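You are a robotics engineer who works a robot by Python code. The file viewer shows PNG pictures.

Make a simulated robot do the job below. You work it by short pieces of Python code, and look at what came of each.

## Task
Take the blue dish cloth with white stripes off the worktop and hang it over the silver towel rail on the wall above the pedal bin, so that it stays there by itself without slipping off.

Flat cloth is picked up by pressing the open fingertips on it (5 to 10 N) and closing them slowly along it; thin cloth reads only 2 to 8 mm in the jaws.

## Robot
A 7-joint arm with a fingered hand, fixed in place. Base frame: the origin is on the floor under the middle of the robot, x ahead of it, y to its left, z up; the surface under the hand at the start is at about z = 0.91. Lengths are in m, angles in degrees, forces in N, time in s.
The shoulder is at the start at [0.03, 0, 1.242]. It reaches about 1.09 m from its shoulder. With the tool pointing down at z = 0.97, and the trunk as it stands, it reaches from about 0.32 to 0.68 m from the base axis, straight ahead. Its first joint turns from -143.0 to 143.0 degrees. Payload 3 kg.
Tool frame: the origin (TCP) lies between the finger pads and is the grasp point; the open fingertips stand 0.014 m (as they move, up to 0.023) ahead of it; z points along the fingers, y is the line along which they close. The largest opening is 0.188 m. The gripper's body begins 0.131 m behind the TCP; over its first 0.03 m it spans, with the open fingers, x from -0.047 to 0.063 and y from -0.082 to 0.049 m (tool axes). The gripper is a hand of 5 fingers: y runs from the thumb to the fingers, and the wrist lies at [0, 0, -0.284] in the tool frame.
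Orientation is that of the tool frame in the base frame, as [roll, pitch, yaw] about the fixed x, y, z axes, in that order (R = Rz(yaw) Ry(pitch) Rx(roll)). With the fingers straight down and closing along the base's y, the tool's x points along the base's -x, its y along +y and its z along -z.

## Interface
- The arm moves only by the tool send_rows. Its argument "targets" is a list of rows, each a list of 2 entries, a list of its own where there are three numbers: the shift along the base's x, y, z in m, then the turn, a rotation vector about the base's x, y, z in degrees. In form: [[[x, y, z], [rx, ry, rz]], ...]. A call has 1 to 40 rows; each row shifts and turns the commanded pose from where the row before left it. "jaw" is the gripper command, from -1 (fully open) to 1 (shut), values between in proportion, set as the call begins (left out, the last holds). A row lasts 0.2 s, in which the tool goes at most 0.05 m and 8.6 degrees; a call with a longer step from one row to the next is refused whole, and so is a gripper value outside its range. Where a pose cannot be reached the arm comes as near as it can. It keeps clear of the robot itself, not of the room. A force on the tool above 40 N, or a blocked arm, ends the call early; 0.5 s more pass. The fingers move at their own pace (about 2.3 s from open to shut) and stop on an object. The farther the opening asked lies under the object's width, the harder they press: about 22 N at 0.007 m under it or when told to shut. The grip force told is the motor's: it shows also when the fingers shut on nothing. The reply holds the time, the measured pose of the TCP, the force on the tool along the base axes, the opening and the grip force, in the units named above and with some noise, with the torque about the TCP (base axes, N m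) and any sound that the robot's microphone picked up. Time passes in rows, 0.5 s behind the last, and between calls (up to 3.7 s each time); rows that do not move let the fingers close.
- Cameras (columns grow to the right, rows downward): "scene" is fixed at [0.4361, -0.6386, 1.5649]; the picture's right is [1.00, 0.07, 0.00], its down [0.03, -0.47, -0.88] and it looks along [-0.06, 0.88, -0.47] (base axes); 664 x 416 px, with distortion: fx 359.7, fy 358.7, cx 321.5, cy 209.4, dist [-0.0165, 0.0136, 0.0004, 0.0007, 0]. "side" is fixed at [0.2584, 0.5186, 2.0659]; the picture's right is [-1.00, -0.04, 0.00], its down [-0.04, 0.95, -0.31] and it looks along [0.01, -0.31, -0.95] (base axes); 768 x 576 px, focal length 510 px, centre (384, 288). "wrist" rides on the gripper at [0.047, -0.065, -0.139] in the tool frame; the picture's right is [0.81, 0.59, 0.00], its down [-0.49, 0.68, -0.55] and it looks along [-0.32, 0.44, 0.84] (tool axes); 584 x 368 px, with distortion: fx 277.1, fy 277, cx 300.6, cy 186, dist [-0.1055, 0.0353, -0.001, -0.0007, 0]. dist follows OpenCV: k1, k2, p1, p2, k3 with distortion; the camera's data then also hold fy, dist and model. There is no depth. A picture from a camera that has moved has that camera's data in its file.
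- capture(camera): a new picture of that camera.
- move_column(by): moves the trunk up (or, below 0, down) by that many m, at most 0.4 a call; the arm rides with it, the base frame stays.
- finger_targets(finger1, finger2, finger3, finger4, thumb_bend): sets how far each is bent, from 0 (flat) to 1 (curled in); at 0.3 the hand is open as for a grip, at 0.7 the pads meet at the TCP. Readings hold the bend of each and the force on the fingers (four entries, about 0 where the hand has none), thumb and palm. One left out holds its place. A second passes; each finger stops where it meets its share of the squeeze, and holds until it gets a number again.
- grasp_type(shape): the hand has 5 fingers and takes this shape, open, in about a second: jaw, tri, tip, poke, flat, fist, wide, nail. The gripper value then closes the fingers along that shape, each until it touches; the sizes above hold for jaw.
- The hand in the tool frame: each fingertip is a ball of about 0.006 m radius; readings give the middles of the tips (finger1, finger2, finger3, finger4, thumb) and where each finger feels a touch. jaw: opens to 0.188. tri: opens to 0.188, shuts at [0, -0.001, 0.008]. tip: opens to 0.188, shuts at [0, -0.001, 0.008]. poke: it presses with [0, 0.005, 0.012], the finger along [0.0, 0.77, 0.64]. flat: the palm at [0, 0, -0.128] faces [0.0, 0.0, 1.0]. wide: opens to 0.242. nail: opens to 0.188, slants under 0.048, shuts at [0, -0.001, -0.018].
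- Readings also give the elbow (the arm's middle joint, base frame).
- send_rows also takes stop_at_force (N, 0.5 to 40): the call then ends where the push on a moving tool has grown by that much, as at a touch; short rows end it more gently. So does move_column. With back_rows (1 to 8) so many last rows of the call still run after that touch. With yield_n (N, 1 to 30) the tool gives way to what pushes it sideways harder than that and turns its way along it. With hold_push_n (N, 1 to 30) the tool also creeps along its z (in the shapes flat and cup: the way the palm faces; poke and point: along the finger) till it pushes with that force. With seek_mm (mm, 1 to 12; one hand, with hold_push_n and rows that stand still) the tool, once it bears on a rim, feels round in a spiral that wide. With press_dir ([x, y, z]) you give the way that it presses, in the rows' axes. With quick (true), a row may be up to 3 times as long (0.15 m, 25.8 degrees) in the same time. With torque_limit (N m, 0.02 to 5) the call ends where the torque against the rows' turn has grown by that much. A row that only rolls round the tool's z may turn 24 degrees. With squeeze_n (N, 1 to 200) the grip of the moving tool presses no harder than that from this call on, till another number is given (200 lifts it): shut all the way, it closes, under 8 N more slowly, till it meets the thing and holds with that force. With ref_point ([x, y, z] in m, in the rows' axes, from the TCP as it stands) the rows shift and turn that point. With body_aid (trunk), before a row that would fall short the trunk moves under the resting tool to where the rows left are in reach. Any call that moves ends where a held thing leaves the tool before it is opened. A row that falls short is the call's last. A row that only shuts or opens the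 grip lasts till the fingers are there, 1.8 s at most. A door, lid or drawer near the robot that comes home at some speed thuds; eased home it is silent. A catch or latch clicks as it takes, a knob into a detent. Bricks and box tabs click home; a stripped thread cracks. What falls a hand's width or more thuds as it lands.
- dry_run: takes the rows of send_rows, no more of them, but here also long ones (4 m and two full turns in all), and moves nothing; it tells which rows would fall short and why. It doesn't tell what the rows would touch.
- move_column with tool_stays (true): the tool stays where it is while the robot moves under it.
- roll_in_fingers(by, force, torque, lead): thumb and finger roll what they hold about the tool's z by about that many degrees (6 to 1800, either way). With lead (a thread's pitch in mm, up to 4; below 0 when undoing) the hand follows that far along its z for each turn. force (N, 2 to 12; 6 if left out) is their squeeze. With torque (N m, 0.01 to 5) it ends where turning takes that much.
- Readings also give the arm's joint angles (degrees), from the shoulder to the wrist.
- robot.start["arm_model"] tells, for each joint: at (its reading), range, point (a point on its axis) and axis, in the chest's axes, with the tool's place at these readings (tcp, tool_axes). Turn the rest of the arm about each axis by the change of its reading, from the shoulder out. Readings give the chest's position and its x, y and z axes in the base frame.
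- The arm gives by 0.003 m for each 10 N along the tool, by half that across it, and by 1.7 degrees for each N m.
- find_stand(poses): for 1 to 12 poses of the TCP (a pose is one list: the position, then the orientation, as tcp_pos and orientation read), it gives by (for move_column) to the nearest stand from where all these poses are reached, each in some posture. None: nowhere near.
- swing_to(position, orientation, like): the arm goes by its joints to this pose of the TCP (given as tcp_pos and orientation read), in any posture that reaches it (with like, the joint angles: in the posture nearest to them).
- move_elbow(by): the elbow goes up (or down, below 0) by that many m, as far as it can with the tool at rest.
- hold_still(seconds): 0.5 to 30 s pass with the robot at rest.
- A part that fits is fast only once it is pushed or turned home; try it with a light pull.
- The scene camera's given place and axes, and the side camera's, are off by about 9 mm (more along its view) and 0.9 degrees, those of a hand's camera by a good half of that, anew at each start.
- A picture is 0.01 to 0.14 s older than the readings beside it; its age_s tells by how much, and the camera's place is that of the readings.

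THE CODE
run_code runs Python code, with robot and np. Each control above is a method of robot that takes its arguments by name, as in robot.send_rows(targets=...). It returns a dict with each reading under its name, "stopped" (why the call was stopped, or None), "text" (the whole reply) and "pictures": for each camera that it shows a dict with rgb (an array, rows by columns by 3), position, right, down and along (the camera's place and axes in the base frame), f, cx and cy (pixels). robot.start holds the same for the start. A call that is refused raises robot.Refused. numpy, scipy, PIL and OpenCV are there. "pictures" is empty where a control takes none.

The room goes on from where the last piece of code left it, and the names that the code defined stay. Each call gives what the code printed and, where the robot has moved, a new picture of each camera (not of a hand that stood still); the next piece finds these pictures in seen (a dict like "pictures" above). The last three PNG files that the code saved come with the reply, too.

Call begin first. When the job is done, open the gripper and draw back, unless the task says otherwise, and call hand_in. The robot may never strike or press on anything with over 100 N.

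Request:
begin()

```text
The code runs in /workdir/runs/start0.
clock: 0.0
tcp_pos: [0.5497, -0.0784, 1.38]
orientation: [-179.9, 0.1, -180.0]
contact_force: [-0.3, -0.5, 0.1]
moment: [0.0, 0.0, 0.01]
width: 0.1878
grasp_force: 0.0
shape: jaw
bend: [0.3, 0.3, 0.3, 0.3, 0.3]
finger forces: [0.1, 0.1, 0.0, 0.0, 0.1, 0.1]
fingertips: [[0.0947, -0.0309, 0.0076], [0.0587, 0.0816, 0.0085], [-0.0595, 0.0811, 0.0084], [-0.0952, -0.031, 0.0082], [0.0005, -0.1001, 0.0075]]
joint angles: [10.1, 15.3, -0.8, 4.2, 1.2, 39.1, -98.3]
elbow: [0.3531, -0.0505, 1.6667]
trunk travel left (down, up): [-0.35, 0.14]
chest position: [-0.0002, -0.0002, 1.3269]
chest axes: [[1.0, 0.0, 0.0], [0.0, 1.0, 0.0], [0.0, 0.0, 1.0]]
at 0 s; pictures: scene, wrist, side
```

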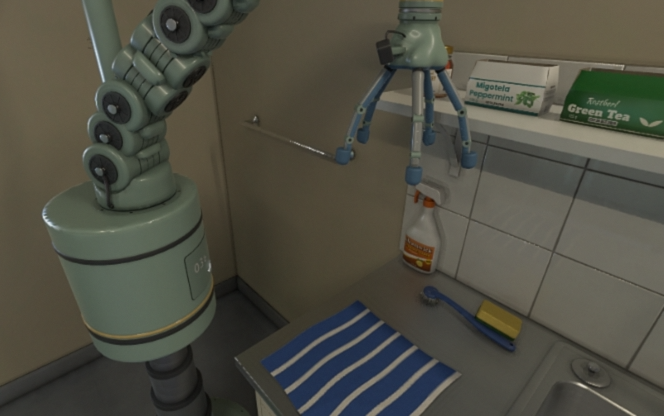

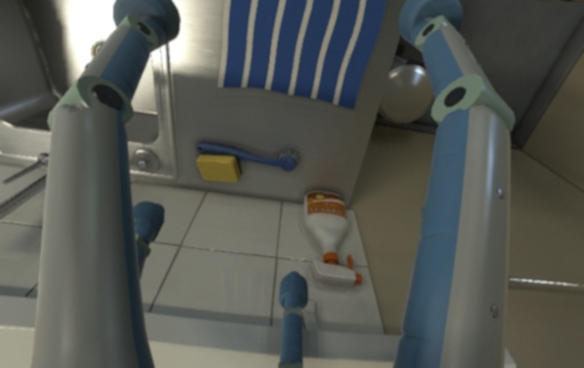

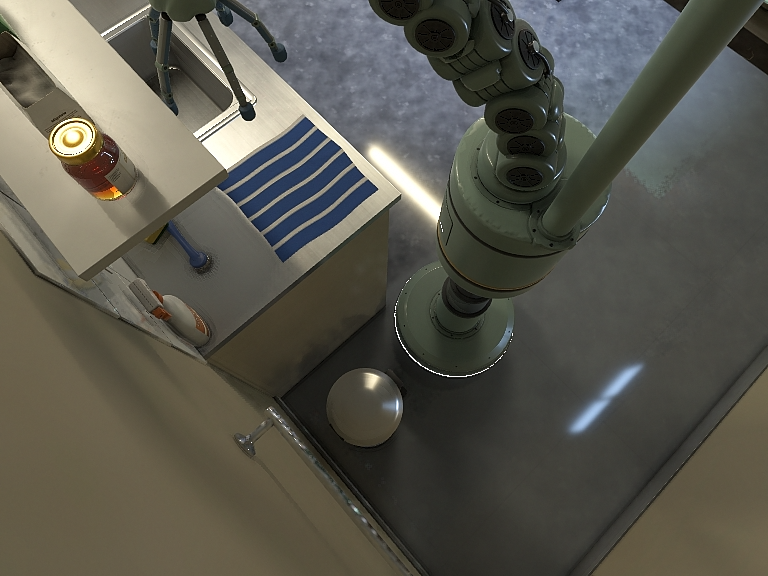

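```python
import numpy as np, cv2
from PIL import Image
s=robot.start
for k,v in s.items():
    if k!='pictures': print(k, v)
for c,p in s['pictures'].items():
    print(c,{k:v for k,v in p.items() if k!='rgb'})
    im=Image.fromarray(p['rgb']); im=im.resize((im.width*2,im.height*2),Image.LANCZOS); im.save(f'{c}0.png')
```

```text
stopped None
text clock: 0.0
tcp_pos: [0.5497, -0.0784, 1.38]
orientation: [-179.9, 0.1, -180.0]
contact_force: [-0.3, -0.5, 0.1]
moment: [0.0, 0.0, 0.01]
width: 0.1878
grasp_force: 0.0
shape: jaw
bend: [0.3, 0.3, 0.3, 0.3, 0.3]
finger forces: [0.1, 0.1, 0.0, 0.0, 0.1, 0.1]
fingertips: [[0.0947, -0.0309, 0.0076], [0.0587, 0.0816, 0.0085], [-0.0595, 0.0811, 0.0084], [-0.0952, -0.031, 0.0082], [0.0005, -0.1001, 0.0075]]
joint angles: [10.1, 15.3, -0.8, 4.2, 1.2, 39.1, -98.3]
elbow: [0.3531, -0.0505, 1.6667]
trunk travel left (down, up): [-0.35, 0.14]
chest position: [-0.0002, -0.0002, 1.3269]
chest axes: [[1.0, 0.0, 0.0], [0.0, 1.0, 0.0], [0.0, 0.0, 1.0]]
clock 0.0
tcp_pos [0.5497, -0.0784, 1.38]
orientation [-179.9, 0.1, -180.0]
contact_force [-0.3, -0.5, 0.1]
moment [0.0, 0.0, 0.01]
width 0.1878
grasp_force 0.0
shape jaw
bend [0.3, 0.3, 0.3, 0.3, 0.3]
finger forces [0.1, 0.1, 0.0, 0.0, 0.1, 0.1]
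fingertips [[0.0947, -0.0309, 0.0076], [0.0587, 0.0816, 0.0085], [-0.0595, 0.0811, 0.0084], [-0.0952, -0.031, 0.0082], [0.0005, -0.1001, 0.0075]]
joint angles [10.1, 15.3, -0.8, 4.2, 1.2, 39.1, -98.3]
elbow [0.3531, -0.0505, 1.6667]
trunk travel left (down, up) [-0.35, 0.14]
chest position [-0.0002, -0.0002, 1.3269]
chest axes [[1.0, 0.0, 0.0], [0.0, 1.0, 0.0], [0.0, 0.0, 1.0]]
arm_model {'at': [10.05, 15.29, -0.78, 4.19, 1.23, 39.12, -98.35], 'range': [[-141.0, 141.0], [-24.0, 37.0], [-36.0, 36.0], [-17.0, 37.0], [-164.0, 164.0], [-39.0, 39.0], [-172.0, 172.0]], 'point': [[0.03, 0.0, -0.085], [0.0761, -0.0082, 0.1106], [0.1619, -0.0226, 0.195], [0.3509, -0.0494, 0.3433], [0.4041, -0.0572, 0.3711], [0.5502, -0.0787, 0.3377], [0.5502, -0.0787, 0.2777]], 'axis': [[0.0, 0.0, -1.0], [0.5237, 2.9539, 0.0], [1.3712, -0.2431, -1.4355], [0.6209, 3.9508, -0.076], [0.8786, -0.1292, 0.4598], [0.4366, 2.9681, 0.0], [0.0002, 0.0, -1.0]], 'slides': [False, False, False, False, False, False, False], 'tcp': [0.5502, -0.0787, 0.0538], 'tool_axes': [[-1.0, 0.0003, -0.0002], [0.0003, 1.0, 0.0], [0.0002, 0.0, -1.0]]}
scene {'position': array([ 0.4361, -0.6386,  1.5649]), 'right': array([0.9979, 0.0653, 0.    ]), 'down': array([ 0.0309, -0.4725, -0.8808]), 'along': array([-0.0575,  0.8789, -0.4735]), 'f': 359.7, 'cx': 321.5, 'cy': 209.4, 'fy': 358.7, 'dist': array([-0.0165,  0.0136,  0.0004,  0.0007,  0.    ]), 'model': 'radial', 'age_s': 0.051}
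wrist {'position': array([ 0.5036, -0.1427,  1.5178]), 'right': array([-8.089e-01,  5.879e-01, -1.000e-04]), 'down': array([0.493 , 0.6783, 0.5449]), 'along': array([ 0.3205,  0.4407, -0.8385]), 'f': 277.1, 'cx': 300.6, 'cy': 186.0, 'fy': 277.0, 'dist': array([-0.1055,  0.0353, -0.001 , -0.0007,  0.    ]), 'model': 'radial', 'age_s': 0.015}
side {'position': array([0.2584, 0.5186, 2.0659]), 'right': array([-0.9991, -0.0416,  0.    ]), 'down': array([-0.0395,  0.9492, -0.3121]), 'along': array([ 0.013 , -0.3119, -0.95  ]), 'f': 510.1, 'cx': 384.0, 'cy': 288.0, 'age_s': 0.036}
at 0 s; pictures: scene0.png, wrist0.png, side0.png
```

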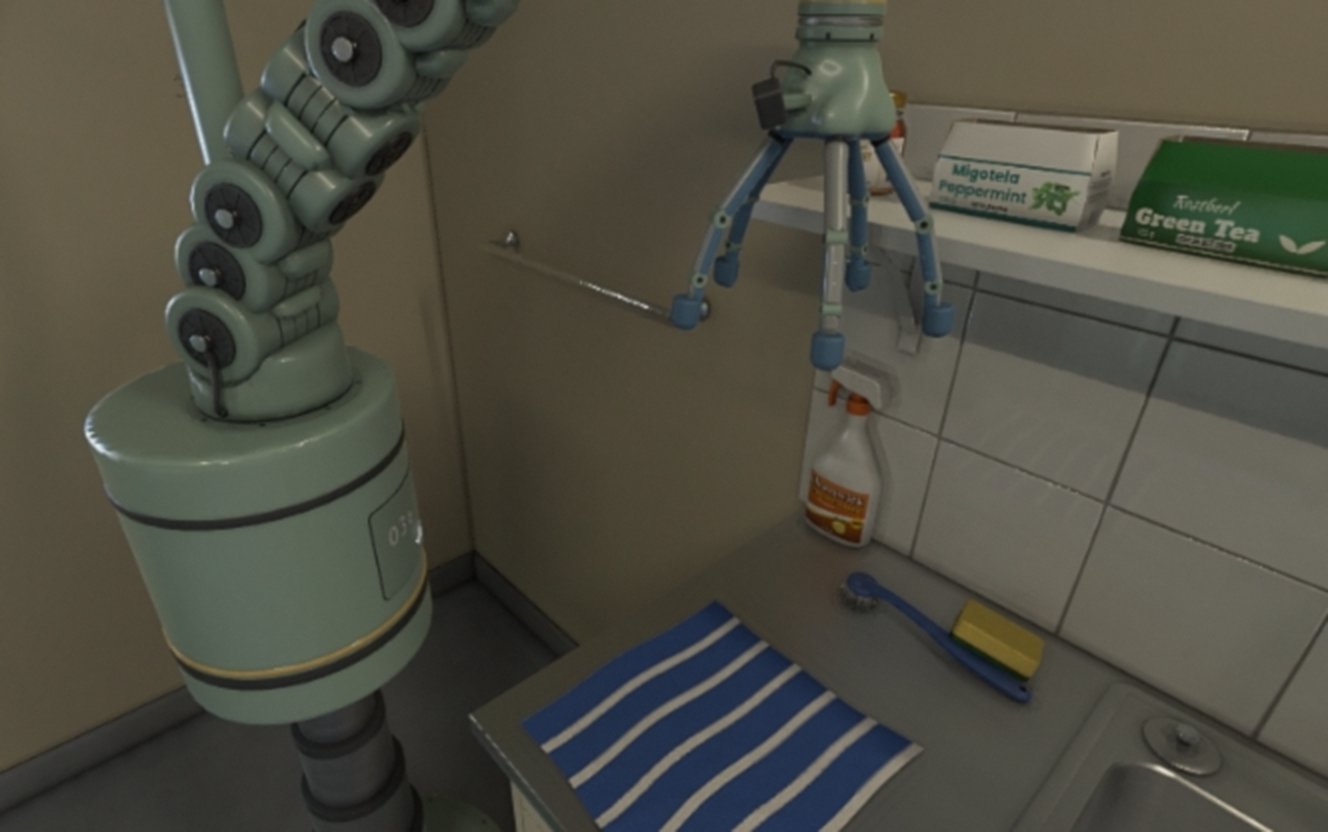

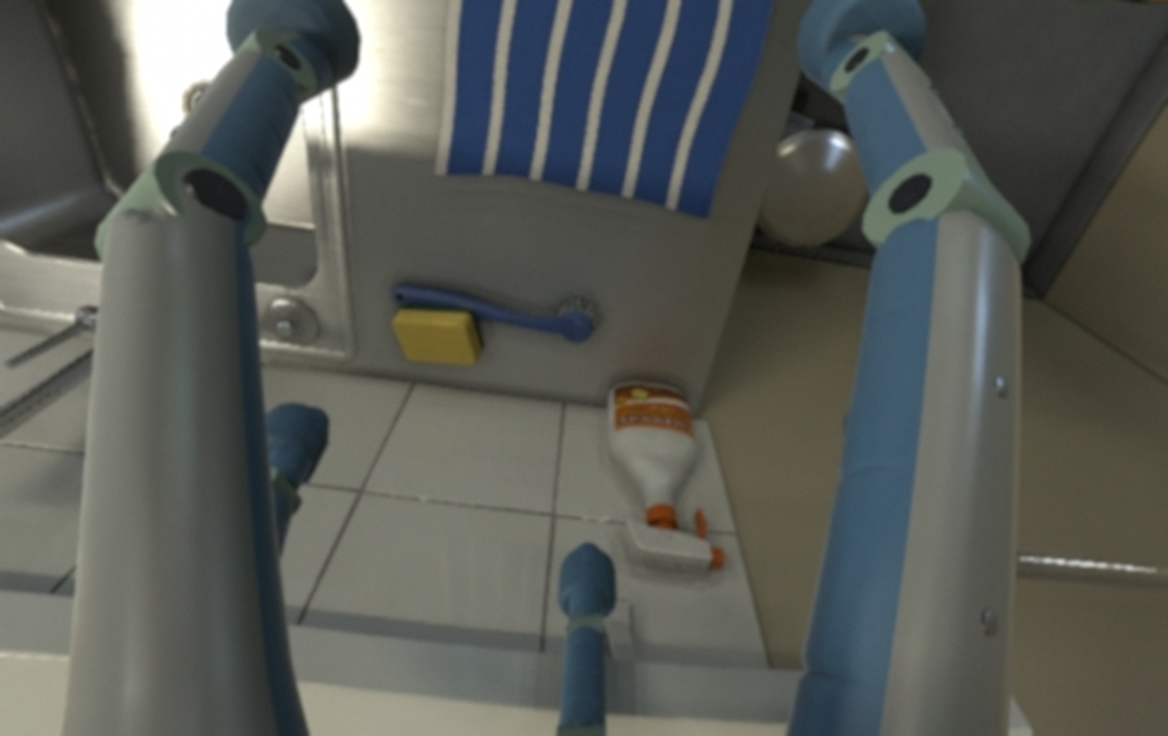

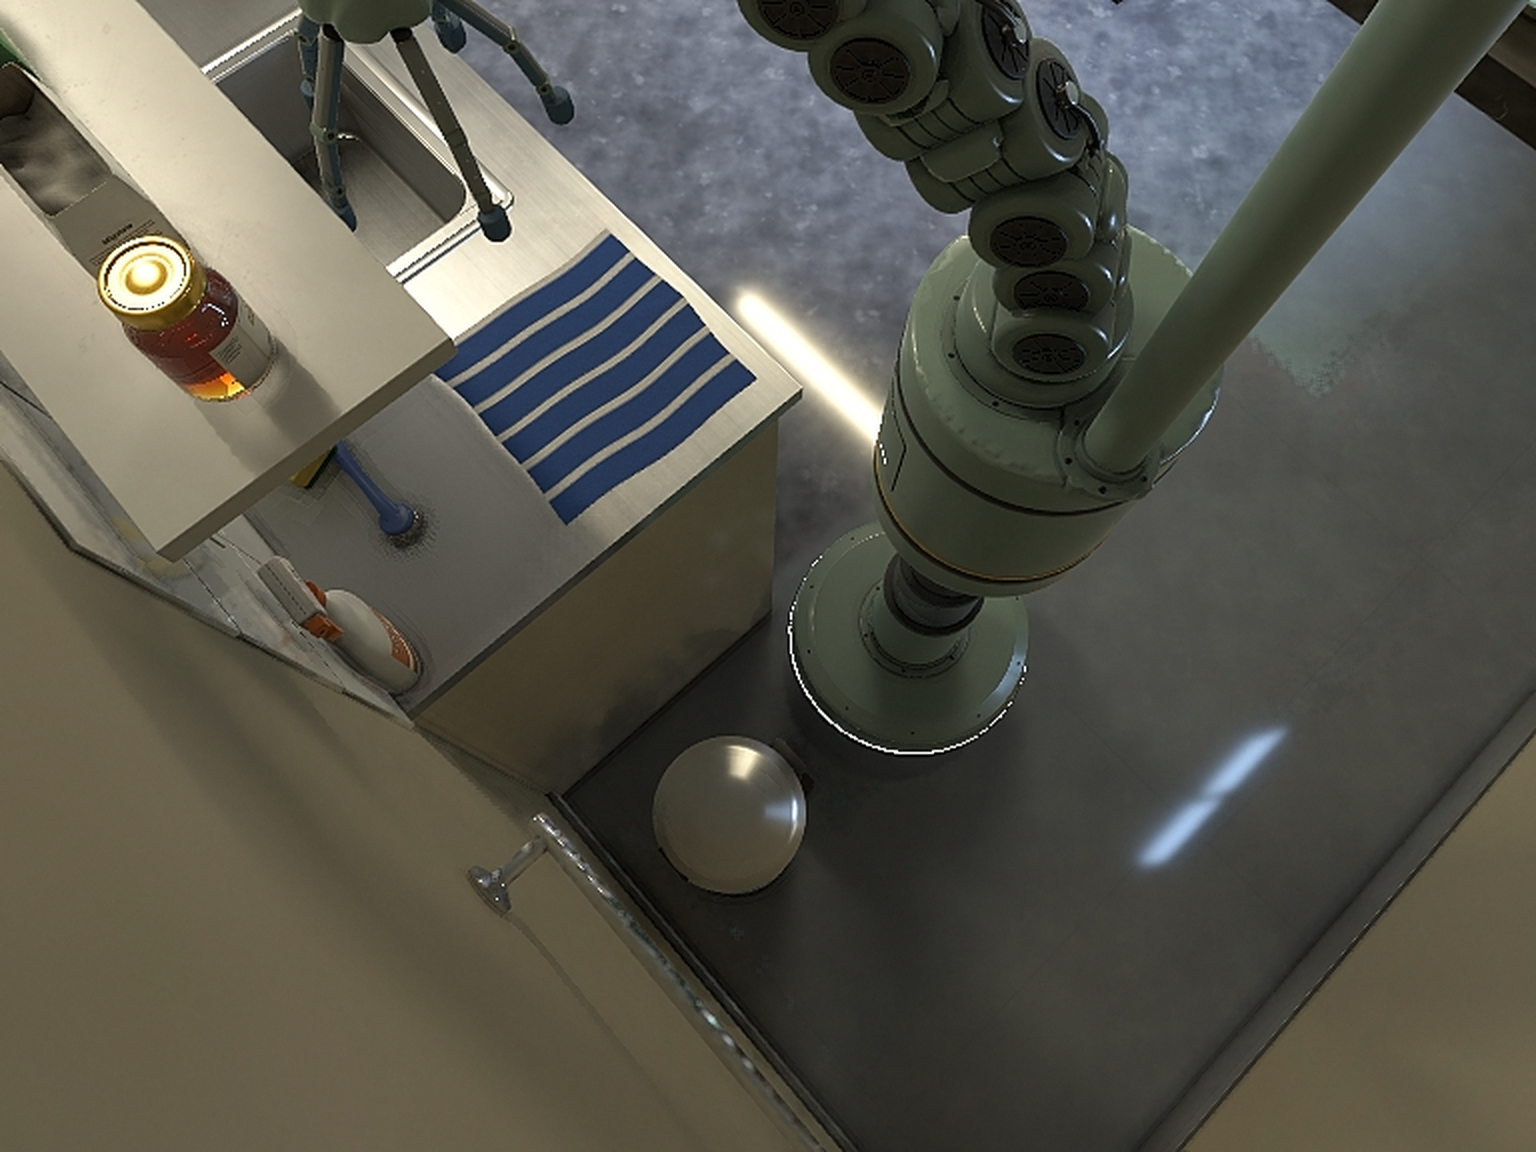

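```python
from scipy.spatial.transform import Rotation as Rot
def ray(p,u,v):
    K=np.array([[p['f'],0,p['cx']],[0,p.get('fy',p['f']),p['cy']],[0,0,1.]])
    d=np.array(p.get('dist',np.zeros(5)),float)
    x,y=cv2.undistortPoints(np.array([[[u,v]]],float),K,d)[0,0]
    r=np.array(p['right'])*x+np.array(p['down'])*y+np.array(p['along'])
    return np.array(p['position'],float), r/np.linalg.norm(r)
def onz(p,u,v,z):
    o,r=ray(p,u,v); return o+r*(z-o[2])/r[2]
def proj(p,X):
    X=np.atleast_2d(X)-np.array(p['position'])
    R=np.array([p['right'],p['down'],p['along']])
    K=np.array([[p['f'],0,p['cx']],[0,p.get('fy',p['f']),p['cy']],[0,0,1.]])
    d=np.array(p.get('dist',np.zeros(5)),float)
    return cv2.projectPoints((X@R.T).reshape(-1,1,3),np.zeros(3),np.zeros(3),K,d)[0].reshape(-1,2)
def tri(*obs):
    A=np.zeros((3,3));b=np.zeros(3);rs=[]
    for p,u,v in obs:
        o,r=ray(p,u,v);M=np.eye(3)-np.outer(r,r);A+=M;b+=M@o;rs.append((o,M))
    X=np.linalg.solve(A,b)
    return X,[round(float(np.linalg.norm(M@(X-o))),4) for o,M in rs]
def crop(p,box,k,name):
    rgb=p['rgb'] if isinstance(p,dict) else p
    im=Image.fromarray(rgb).crop(box); im=im.resize((im.width*k,im.height*k),Image.LANCZOS); im.save(name)
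np.set_printoptions(precision=4,suppress=True)
P0=s['pictures'];sc,sd,wr=P0['scene'],P0['side'],P0['wrist']
print('cloth corner near wall left',tri((sc,358,300.5),(sd,283.5,262),(wr,354,108)))
print('cloth corner front left',tri((sc,262,361.5),(sd,378,189)))
print('cloth corner wall right',tri((sc,461,374.5),(wr,218,87)))
print('front right',onz(sd,304,115,0.91))
print('worktop corner',tri((sc,235,358),(sd,401,195)))
print('mount R',tri((sc,352,154),(sd,244,444)))
for uv in [(283.5,262),(378,189),(401,195),(207,357)]: print(onz(sd,*uv,0.91))
for uv in [(358,300.5),(262,361.5),(461,374.5),(235,358)]: print(onz(sc,*uv,0.91))
crop(sc,(225,95,385,185),7,'a.png');crop(sd,(215,385,435,576),5,'b.png')
```

```text
cloth corner near wall left (array([0.5073, 0.0815, 0.91  ]), [0.0227, 0.0131, 0.0102])
cloth corner front left (array([ 0.2879, -0.1257,  0.9154]), [0.0128, 0.0128])
cloth corner wall right (array([ 0.7064, -0.1341,  0.9235]), [0.0177, 0.0177])
front right [ 0.5091 -0.3404  0.91  ]
worktop corner (array([ 0.2276, -0.1159,  0.909 ]), [0.0144, 0.0144])
mount R (array([0.4786, 0.5088, 1.1651]), [0.0163, 0.0163])
[0.5206 0.0829 0.91  ]
[ 0.3005 -0.1255  0.91  ]
[ 0.2415 -0.1109  0.91  ]
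[0.6712 0.3216 0.91  ]
[0.4846 0.0802 0.91  ]
[ 0.2739 -0.1233  0.91  ]
[ 0.6927 -0.128   0.91  ]
[ 0.2133 -0.1184  0.91  ]
at 0 s; pictures: a.png, b.png
```

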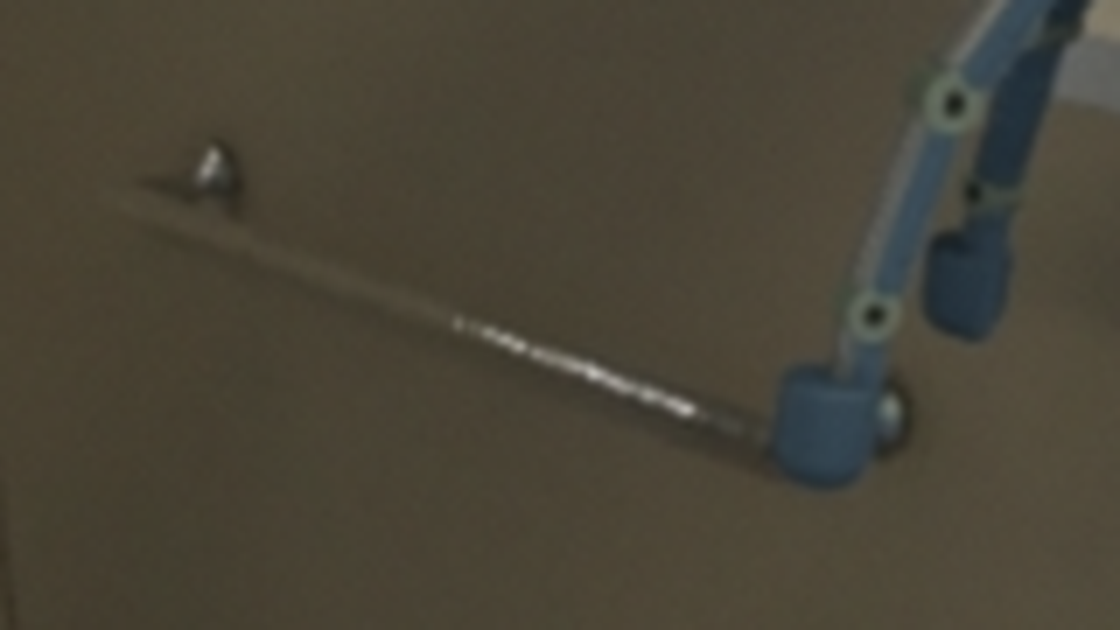

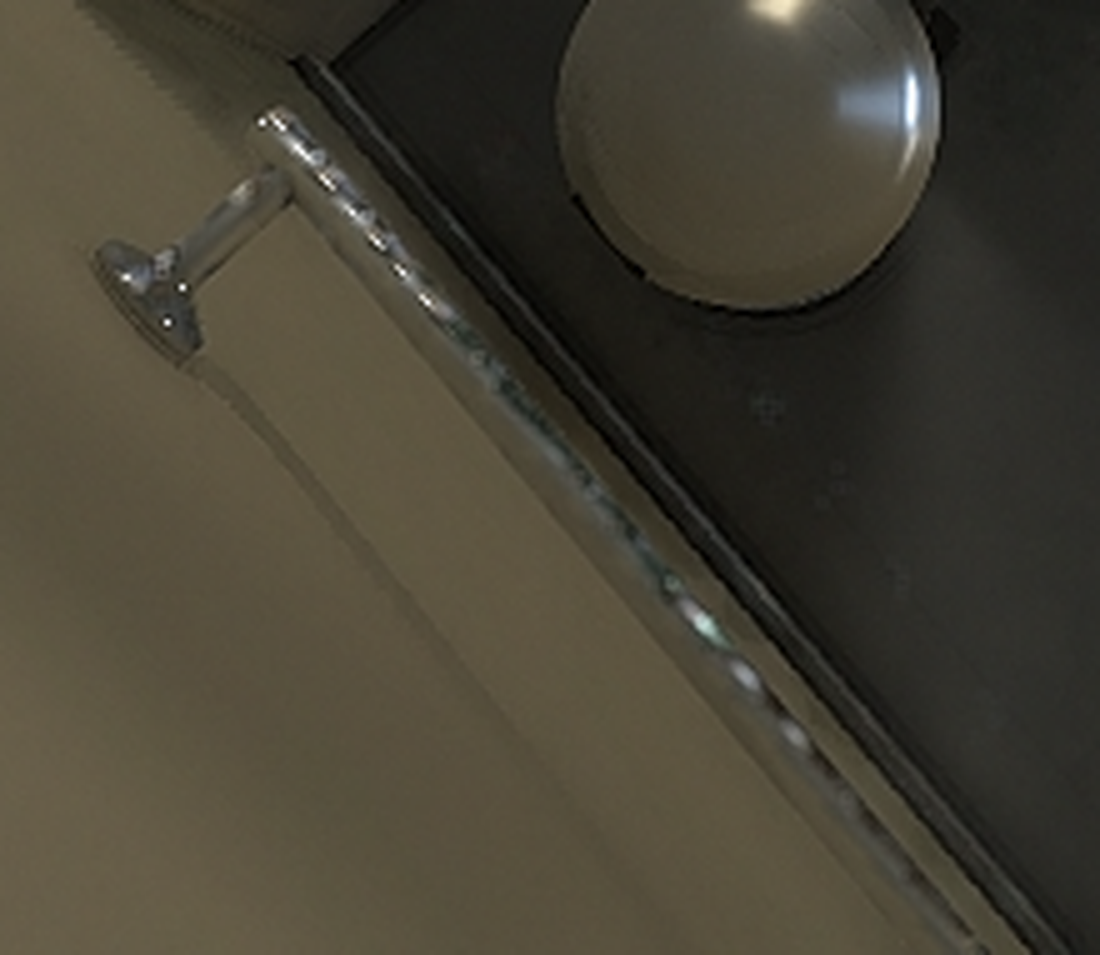

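```python
TH=np.radians(45)
N=np.array([np.cos(TH),np.sin(TH),0]);U=np.array([-np.sin(TH),np.cos(TH),0]);Z=np.array([0,0,1.])
def W(n,u,z): return n*N+u*U+z*Z
def room(X): X=np.array(X);return np.array([X@N,X@U,X@Z])
def Rof(r): return Rot.from_euler('xyz',r['orientation'],degrees=True)
def eul(R): return list(map(float,R.as_euler('xyz',degrees=True)))
def tips(r): return np.array(r['tcp_pos'])+Rof(r).apply(np.array(r['fingertips']))
def ori(tilt=0,az=45,roll=0):
    # tool z tilted from straight down toward azimuth az; at roll 0 tool y (thumb->fingers) points outward/up
    a=np.radians(az);t=np.radians(tilt);h=np.array([np.cos(a),np.sin(a),0])
    z=np.sin(t)*h-np.cos(t)*Z;y=np.cos(t)*h+np.sin(t)*Z;x=np.cross(y,z)
    return Rot.from_matrix(np.array([x,y,z]).T)*Rot.from_euler('z',roll,degrees=True)
cur=s
def rows_between(p0,R0,p1,R1,step=0.03,dstep=6):
    d=np.array(p1)-np.array(p0);rv=(R1*R0.inv()).as_rotvec(degrees=True)
    n=int(max(1,np.ceil(np.linalg.norm(d)/step),np.ceil(np.linalg.norm(rv)/dstep)))
    return [[list(map(float,d/n)),list(map(float,rv/n))] for _ in range(n)]
def path(wps,step=0.03,dstep=6,start=None):
    p,R=start if start else (np.array(cur['tcp_pos']),Rof(cur));rows=[]
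    for q,Q in wps:
        Q=R if Q is None else Q
        rows+=rows_between(p,R,q,Q,step,dstep);p,R=np.array(q),Q
    return rows
def show(r):
    print('t',r['clock'],'room',room(r['tcp_pos']),'ori',r['orientation'],'F',r['contact_force'],'w',r['width'],'g',r['grasp_force'],'j',r['joint angles'],'chest',r['chest position'][2],'stop',r['stopped'])
def go(wps,step=0.03,dstep=6,**kw):
    global cur
    rows=path(wps,step,dstep)
    for i in range(0,len(rows),40):
        cur=robot.send_rows(targets=rows[i:i+40],**kw);show(cur)
        if cur['stopped']: print(cur['text']);break
    return cur
def dry(wps,start=None):
    r=robot.dry_run(targets=path(wps,10,400,start));print(r['text']);return r
T=tips(s);print(T);print(proj(sc,T));print(proj(sd,T));print(proj(wr,T))
X,e=tri((sd,227,173),(sc,372,97));print('shelf corner',X,room(X),e)
X=onz(sd,271,410,1.165);print('rail end',room(X));X=onz(sd,409,575,1.165);print('rail far',room(X));print(room(onz(sd,244,444,1.165)))
print('mount L',room(onz(sc,255.5,120,1.165)),'mount R',room(onz(sc,352,154,1.165)))
for t in (0,30,45,60,90):
    for z in (1.2,1.5):
        r=robot.find_stand(poses=[list(map(float,W(0.64,0.22,z)))+eul(ori(t))]);print(t,z,r['text'])
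```

```text
[[ 0.455  -0.1093  1.3723]
 [ 0.491   0.0032  1.3713]
 [ 0.6092  0.0027  1.3716]
 [ 0.6449 -0.1094  1.372 ]
 [ 0.5492 -0.1785  1.3727]]
[[356.1049 157.8478]
 [374.7701 137.4804]
 [440.9674 138.7453]
 [481.6696 160.9913]
 [426.5622 176.7381]]
[[282.6651  57.5592]
 [253.3532 113.5966]
 [180.5789 110.6536]
 [170.4674  53.8415]
 [232.3507  23.1261]]
[[427.9077  11.6238]
 [441.7336 204.8916]
 [300.6479 274.1463]
 [160.1933 204.8975]
 [174.3902   9.8589]]
shelf corner [0.4957 0.1419 1.4183] [ 0.4508 -0.2502  1.4183] [0.0049, 0.0049]
rail end [ 0.6422 -0.0029  1.165 ]
rail far [0.6411 0.3415 1.165 ]
[0.7109 0.0101 1.165 ]
mount L [0.6779 0.6161 1.165 ] mount R [0.678  0.0238 1.165 ]
0 1.2 by: None
0 1.5 by: None
30 1.2 by: 0.0
30 1.5 by: 0.1
45 1.2 by: 0.0
45 1.5 by: 0.0
60 1.2 by: 0.1
60 1.5 by: 0.0
90 1.2 by: 0.0
90 1.5 by: 0.0
at 0 s; pictures: scene, wrist, side
```

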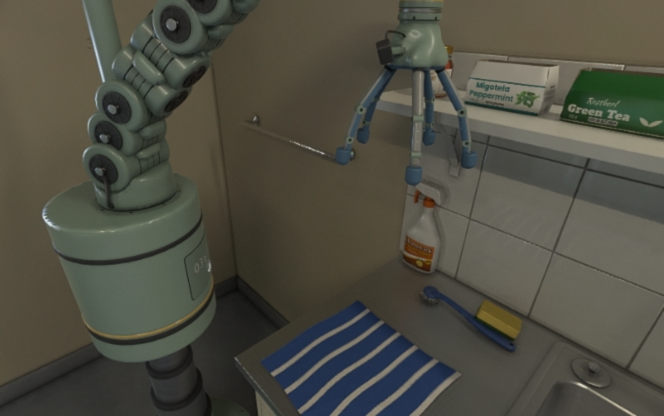

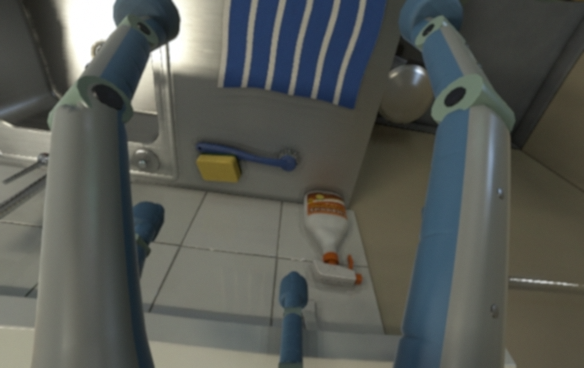

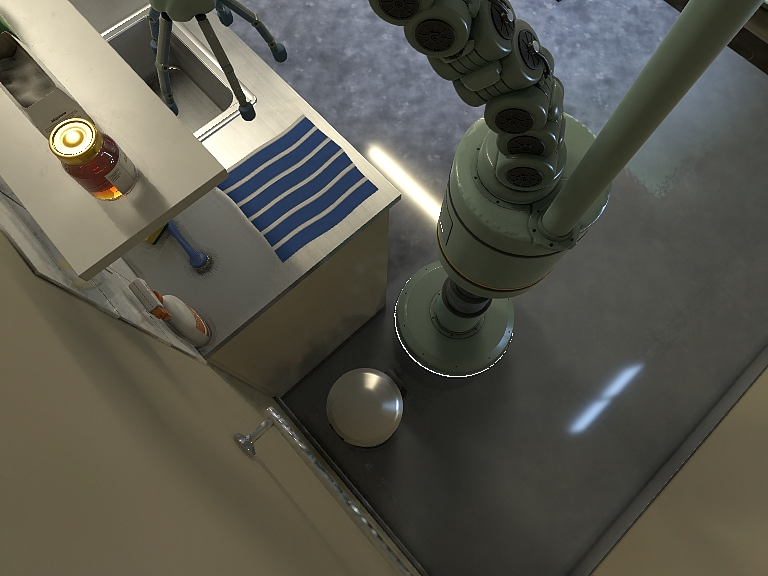

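```python
print(room(cur['tcp_pos']))
R0=Rof(cur)
dry([(W(0.25,-0.44,1.30),R0),(W(0.25,-0.44,1.25),ori(0,45)),(W(0.33,-0.22,1.25),ori(0,45)),(W(0.40,0.0,1.25),ori(0,45)),(W(0.42,0.2,1.30),ori(20,45)),(W(0.5,0.25,1.35),ori(45,45))])
for rr in (0.35,0.4,0.45,0.5):
    out=[]
    for z in (0.92,1.1,1.2,1.3,1.4):
        out.append(robot.find_stand(poses=[[rr,0,z]+eul(ori(0,0))])['text'])
    print(rr,out)
```

```text
[ 0.3333 -0.4441  1.38  ]
would fall short: row 5 (row 5: the arm would meet the robot's body; short by 0.207 m and 20.0 degrees; another posture of the arm reaches the last pose; with body_aid the robot looks for a place from which the rows are in reach)
fingertips at the last pose, as now bent (base frame): [[0.099, 0.586, 1.323], [0.18, 0.616, 1.402], [0.263, 0.533, 1.402], [0.233, 0.451, 1.323], [0.131, 0.484, 1.274]]
0.35 ['by: 0.0', 'by: 0.0', 'by: 0.0', 'by: 0.0', 'by: 0.0']
0.4 ['by: 0.0', 'by: 0.0', 'by: 0.0', 'by: 0.0', 'by: 0.0']
0.45 ['by: 0.0', 'by: 0.0', 'by: 0.0', 'by: 0.0', 'by: 0.0']
0.5 ['by: 0.0', 'by: 0.0', 'by: 0.0', 'by: 0.0', 'by: 0.0']
at 0 s; pictures: scene, wrist, side
```

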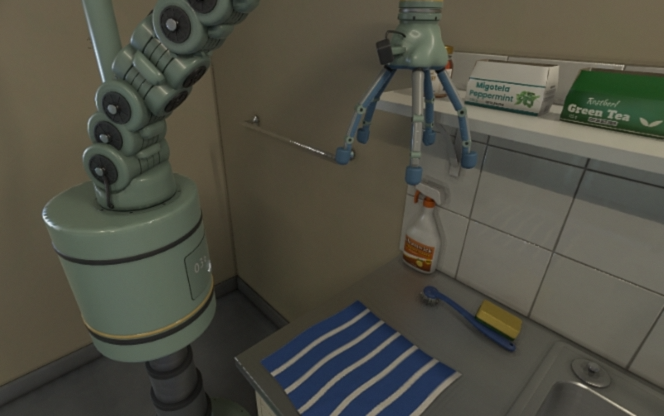

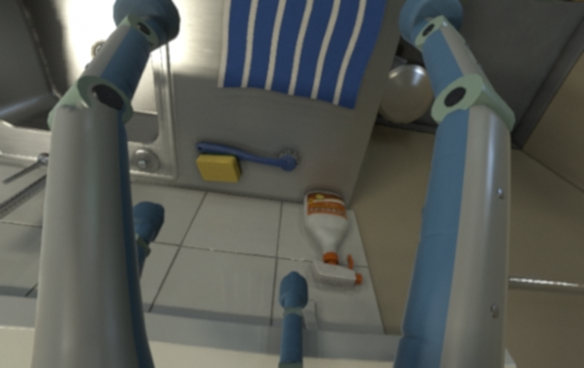

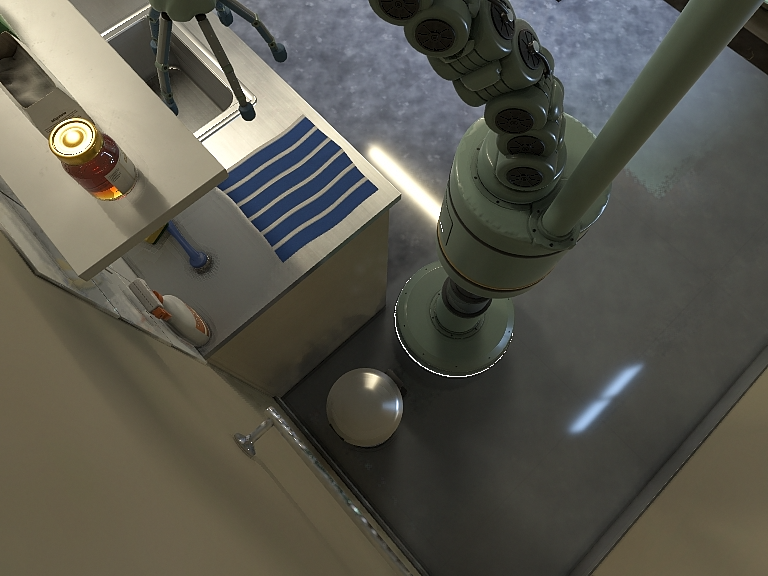

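```python
print(onz(sd,555,228,1.2), room(onz(sd,555,228,1.2)))
def dr(wps,start=None):
    r=robot.dry_run(targets=path(wps,10,400,start));print(r['text'].split('\n')[0])
pre=[(W(0.25,-0.44,1.30),R0),(W(0.25,-0.44,1.25),ori(0,45)),(W(0.33,-0.22,1.25),ori(0,45)),(W(0.42,-0.05,1.25),ori(0,45))]
dr(pre+[(W(0.50,0.05,1.25),ori(0,45)),(W(0.52,0.2,1.30),ori(10,45)),(W(0.64,0.22,1.35),ori(30,45)),(W(0.64,0.22,1.48),ori(40,45)),(W(0.64,0.22,1.25),ori(40,45)),(W(0.55,0.22,1.15),ori(40,45))])
dr(pre+[(W(0.50,0.05,1.25),ori(0,45)),(W(0.52,0.2,1.30),ori(10,45)),(W(0.64,0.22,1.35),ori(30,45)),(W(0.64,0.22,1.48),ori(30,45)),(W(0.64,0.22,1.25),ori(30,45)),(W(0.55,0.22,1.15),ori(20,45))])
dr(pre+[(W(0.50,0.05,1.25),ori(0,45)),(W(0.52,0.3,1.30),ori(15,45)),(W(0.64,0.3,1.35),ori(40,45)),(W(0.64,0.3,1.48),ori(45,45)),(W(0.64,0.3,1.25),ori(45,45)),(W(0.55,0.3,1.15),ori(30,45))])
```

```text
[-0.0424  0.1038  1.2   ] [0.0434 0.1034 1.2   ]
would fall short: row 9, 10 (row 9: the arm would meet the robot's body; short by 0.149 m and 0.0 degrees; the last pose is in reach with the trunk moved by -0.15 m; with body_aid the robot looks for a place from which the rows are in reach)
every row is in reach
would fall short: row 9, 10 (row 9: the arm would meet the robot's body; short by 0.052 m and 0.0 degrees; the last pose is in reach with the trunk moved by 0.05 m; with body_aid the robot looks for a place from which the rows are in reach)
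at 0 s; pictures: scene, wrist, side
```

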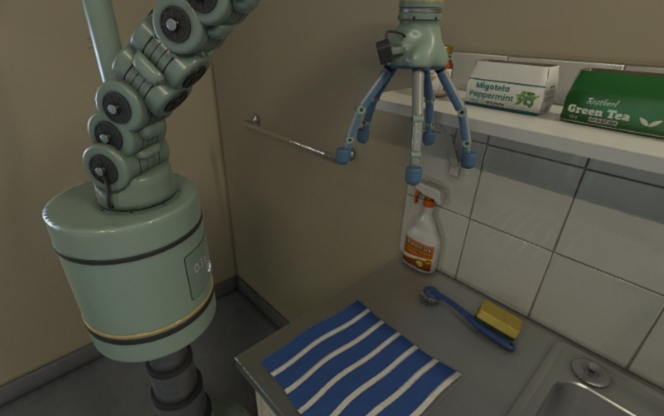

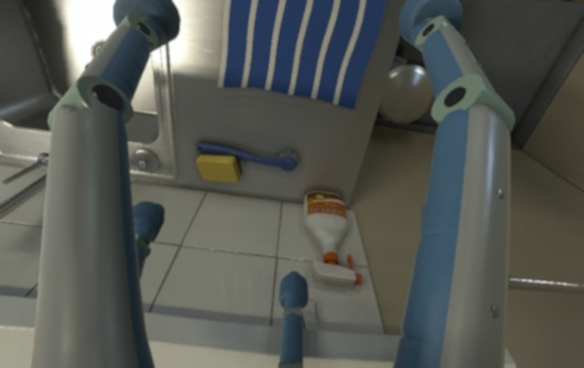

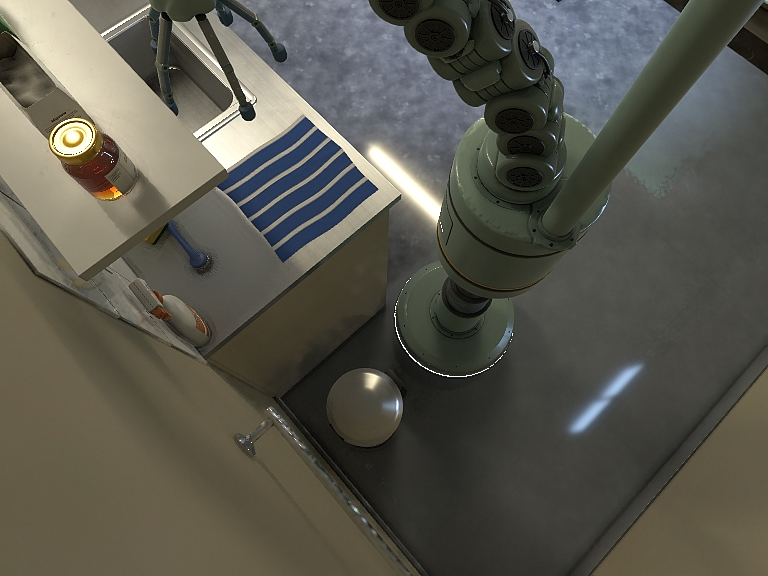

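```python
LOG=[(s,P0)]
go([(W(0.25,-0.44,1.36),R0),(W(0.22,-0.44,1.22),ori(0,45))])
print(cur['text'])
```

```text
t 2.8 room [ 0.2193 -0.4413  1.2183] ori [179.9, -0.2, 135.1] F [-0.8, 0.1, -0.1] w 0.1878 g 0.0 j [20.9, 10.5, -1.1, 20.5, 2.2, 22.1, -65.8] chest 1.3269 stop None
clock: 2.8
tcp_pos: [0.4671, -0.157, 1.2183]
orientation: [179.9, -0.2, 135.1]
contact_force: [-0.8, 0.1, -0.1]
moment: [-0.02, -0.03, 0.0]
width: 0.1878
grasp_force: 0.0
shape: jaw
bend: [0.3, 0.3, 0.3, 0.3, 0.3]
finger forces: [0.0, 0.0, 0.0, 0.0, 0.0, 0.1]
fingertips: [[0.0947, -0.0309, 0.0076], [0.0587, 0.0816, 0.0085], [-0.0595, 0.0811, 0.0084], [-0.0952, -0.031, 0.0082], [0.0005, -0.1001, 0.0075]]
joint angles: [20.9, 10.5, -1.1, 20.5, 2.2, 22.1, -65.8]
elbow: [0.3093, -0.0983, 1.6478]
joints allow a turn about the tool's z of: [250.0, -120.0]
trunk travel left (down, up): [-0.35, 0.14]
chest position: [-0.0005, 0.0, 1.3269]
chest axes: [[1.0, 0.0, 0.0002], [0.0, 1.0, -0.0002], [-0.0002, 0.0002, 1.0]]
at 3 s; pictures: scene, wrist, side
```

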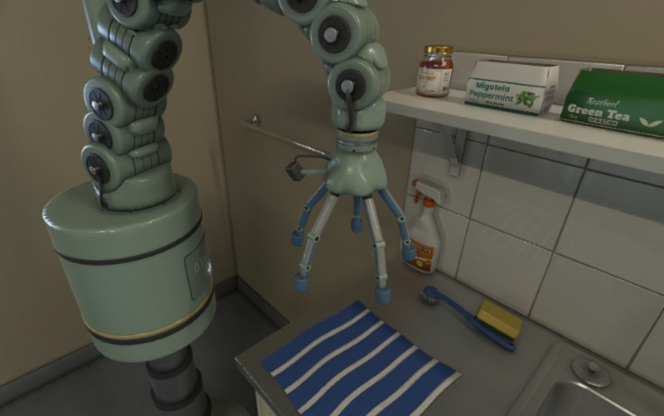

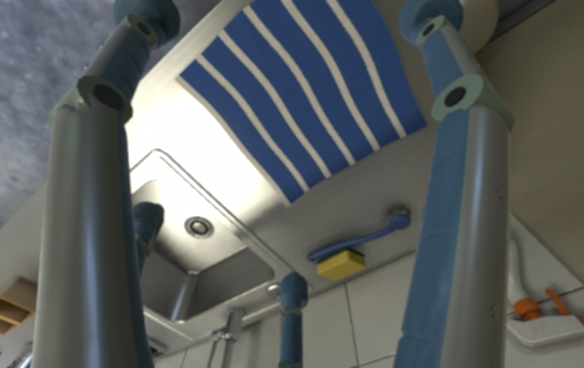

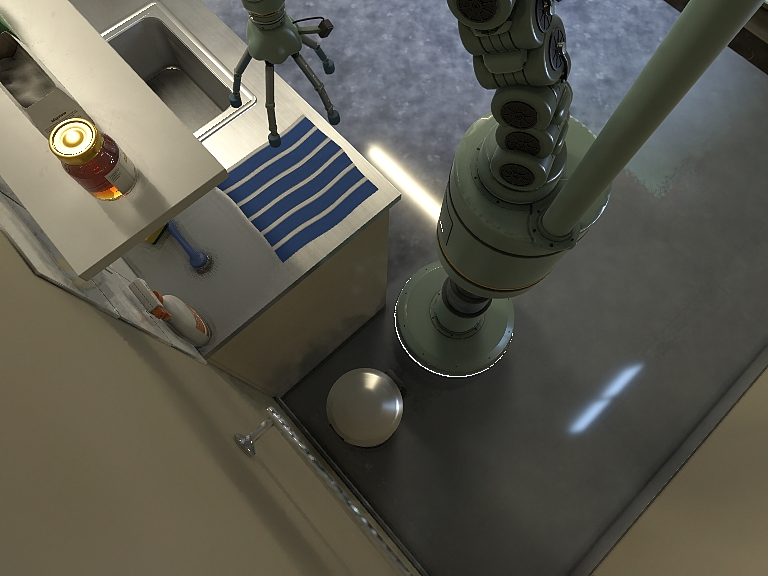

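```python
LOG.append((cur,dict(seen)))
go([(W(0.30,-0.26,1.25),ori(0,45)),(W(0.39,-0.08,1.25),ori(0,45)),(W(0.48,0.05,1.27),ori(0,45))])
```

```text
t 7.2 room [0.4791 0.051  1.2733] ori [179.9, 0.4, 135.0] F [-0.8, -0.5, 0.1] w 0.1878 g 0.0 j [-26.1, 7.9, -21.4, 16.4, 38.2, 28.3, -2.6] chest 1.3272 stop None
at 7 s; pictures: scene, wrist, side
```

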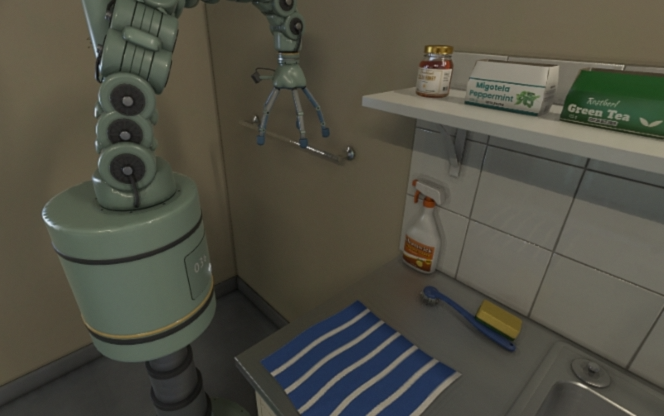

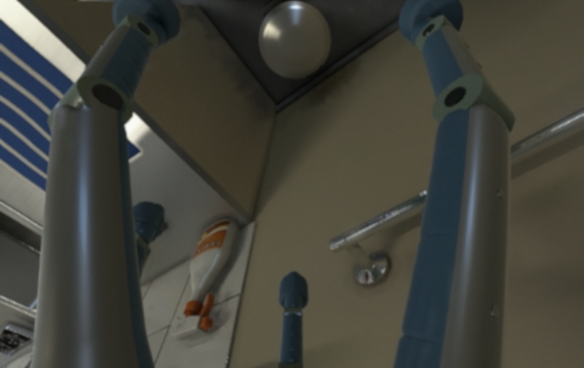

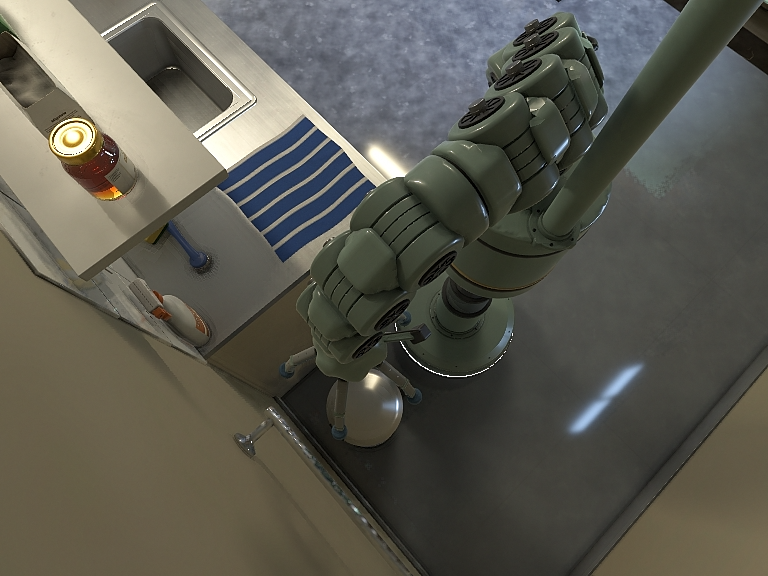

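```python
LOG.append((cur,dict(seen)))
crop(seen['wrist'],(300,160,460,310),6,'a.png')
wp=[(W(0.52,0.18,1.32),ori(10,45))]
dr(wp);go(wp)
```

```text
every row is in reach
t 8.7 room [0.5207 0.1782 1.3183] ori [170.3, -0.3, 134.9] F [0.0, -0.1, -0.5] w 0.1878 g 0.0 j [-29.7, 9.0, -24.3, 10.5, 39.6, 29.4, 18.9] chest 1.3272 stop None
at 9 s; pictures: scene, wrist, side, a.png
```

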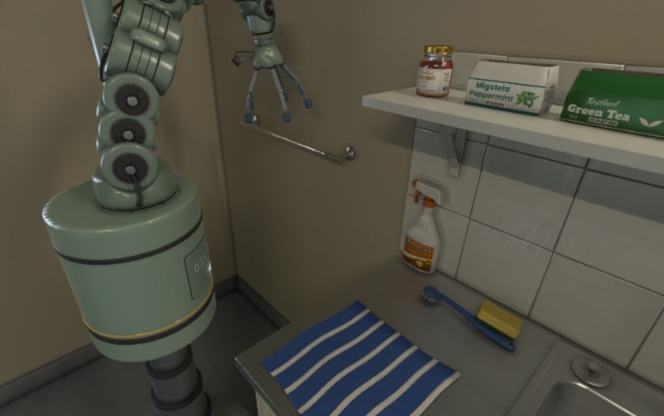

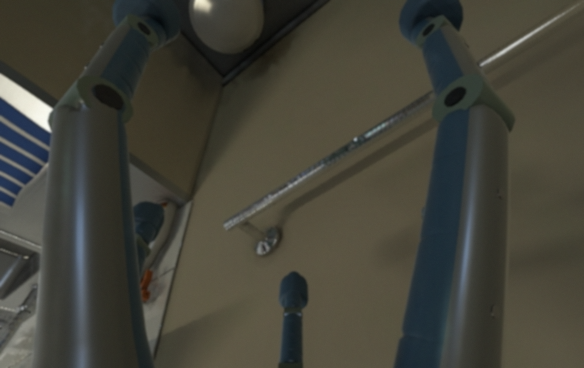

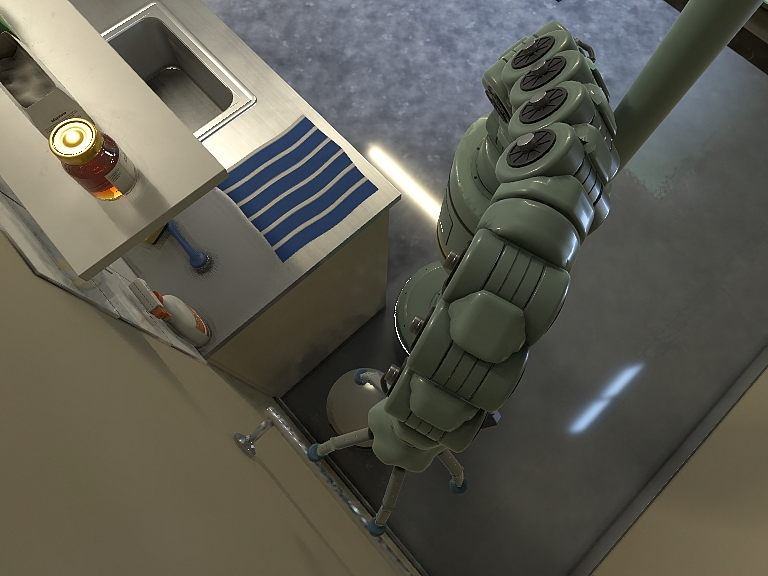

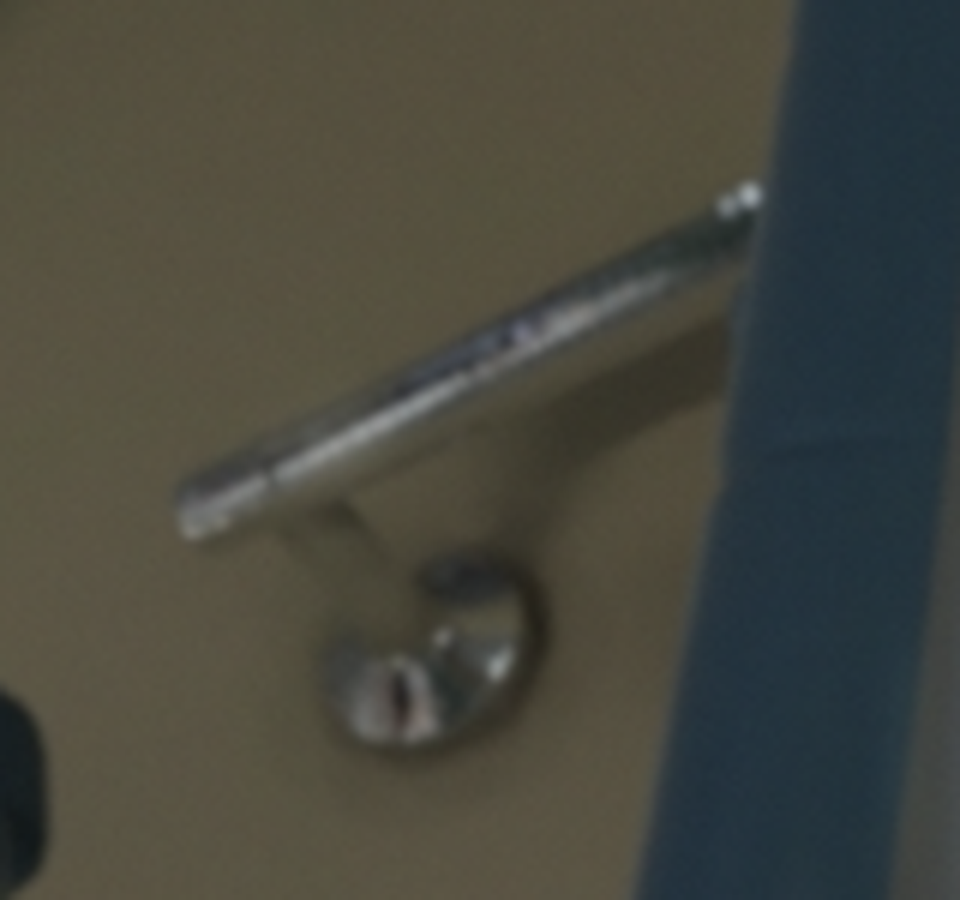

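```python
LOG.append((cur,dict(seen)))
from PIL import ImageDraw
def tile(items,name,k=5,cols=2):
    ims=[]
    for p,box,pts in items:
        im=Image.fromarray(p['rgb']).crop(box);im=im.resize((im.width*k,im.height*k),Image.BICUBIC);im=im.point(lambda v:int(255*(v/255)**0.7));d=ImageDraw.Draw(im)
        for x in range((box[0]//20+1)*20,box[2],20):
            d.line([((x-box[0]+.5)*k,0),((x-box[0]+.5)*k,8)],fill='yellow');d.text(((x-box[0])*k-8,9),str(x),fill='yellow')
        for y in range((box[1]//20+1)*20,box[3],20):
            d.line([(0,(y-box[1]+.5)*k),(8,(y-box[1]+.5)*k)],fill='yellow');d.text((10,(y-box[1])*k-3),str(y),fill='yellow')
        for i,q in enumerate(pts):
            x,y=(q[0]-box[0]+.5)*k,(q[1]-box[1]+.5)*k;d.ellipse([x-3,y-3,x+3,y+3],outline='red');d.text((x+5,y),str(i),fill='red')
        ims.append(im)
    w=max(i.width for i in ims);h=max(i.height for i in ims);rows=(len(ims)+cols-1)//cols
    out=Image.new('RGB',(w*min(cols,len(ims)),h*rows))
    for i,im in enumerate(ims): out.paste(im,((i%cols)*w,(i//cols)*h))
    out.save(name)
for cam,name in (('scene','a.png'),('side','b.png')):
    it=[]
    for r,P in LOG:
        q=proj(P[cam],tips(r));c=((q.max(0)+q.min(0))/2).astype(int)
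        box=(c[0]-90,c[1]-90,c[0]+90,c[1]+90);print(cam,box);it.append((P[cam],box,q))
    tile(it,name,4)
tile([(LOG[2][1]['wrist'],(310,200,410,300),[]),(LOG[3][1]['wrist'],(205,180,305,280),[]),(LOG[3][1]['scene'],(290,110,390,210),[]),(LOG[1][1]['side'],(215,385,315,485),[])],'c.png',7)
```

```text
scene (np.int64(328), np.int64(67), np.int64(508), np.int64(247))
scene (np.int64(273), np.int64(175), np.int64(453), np.int64(355))
scene (np.int64(211), np.int64(44), np.int64(391), np.int64(224))
scene (np.int64(196), np.int64(18), np.int64(376), np.int64(198))
side (np.int64(136), np.int64(-22), np.int64(316), np.int64(158))
side (np.int64(200), np.int64(10), np.int64(380), np.int64(190))
side (np.int64(265), np.int64(273), np.int64(445), np.int64(453))
side (np.int64(300), np.int64(354), np.int64(480), np.int64(534))
at 9 s; pictures: a.png, b.png, c.png
```

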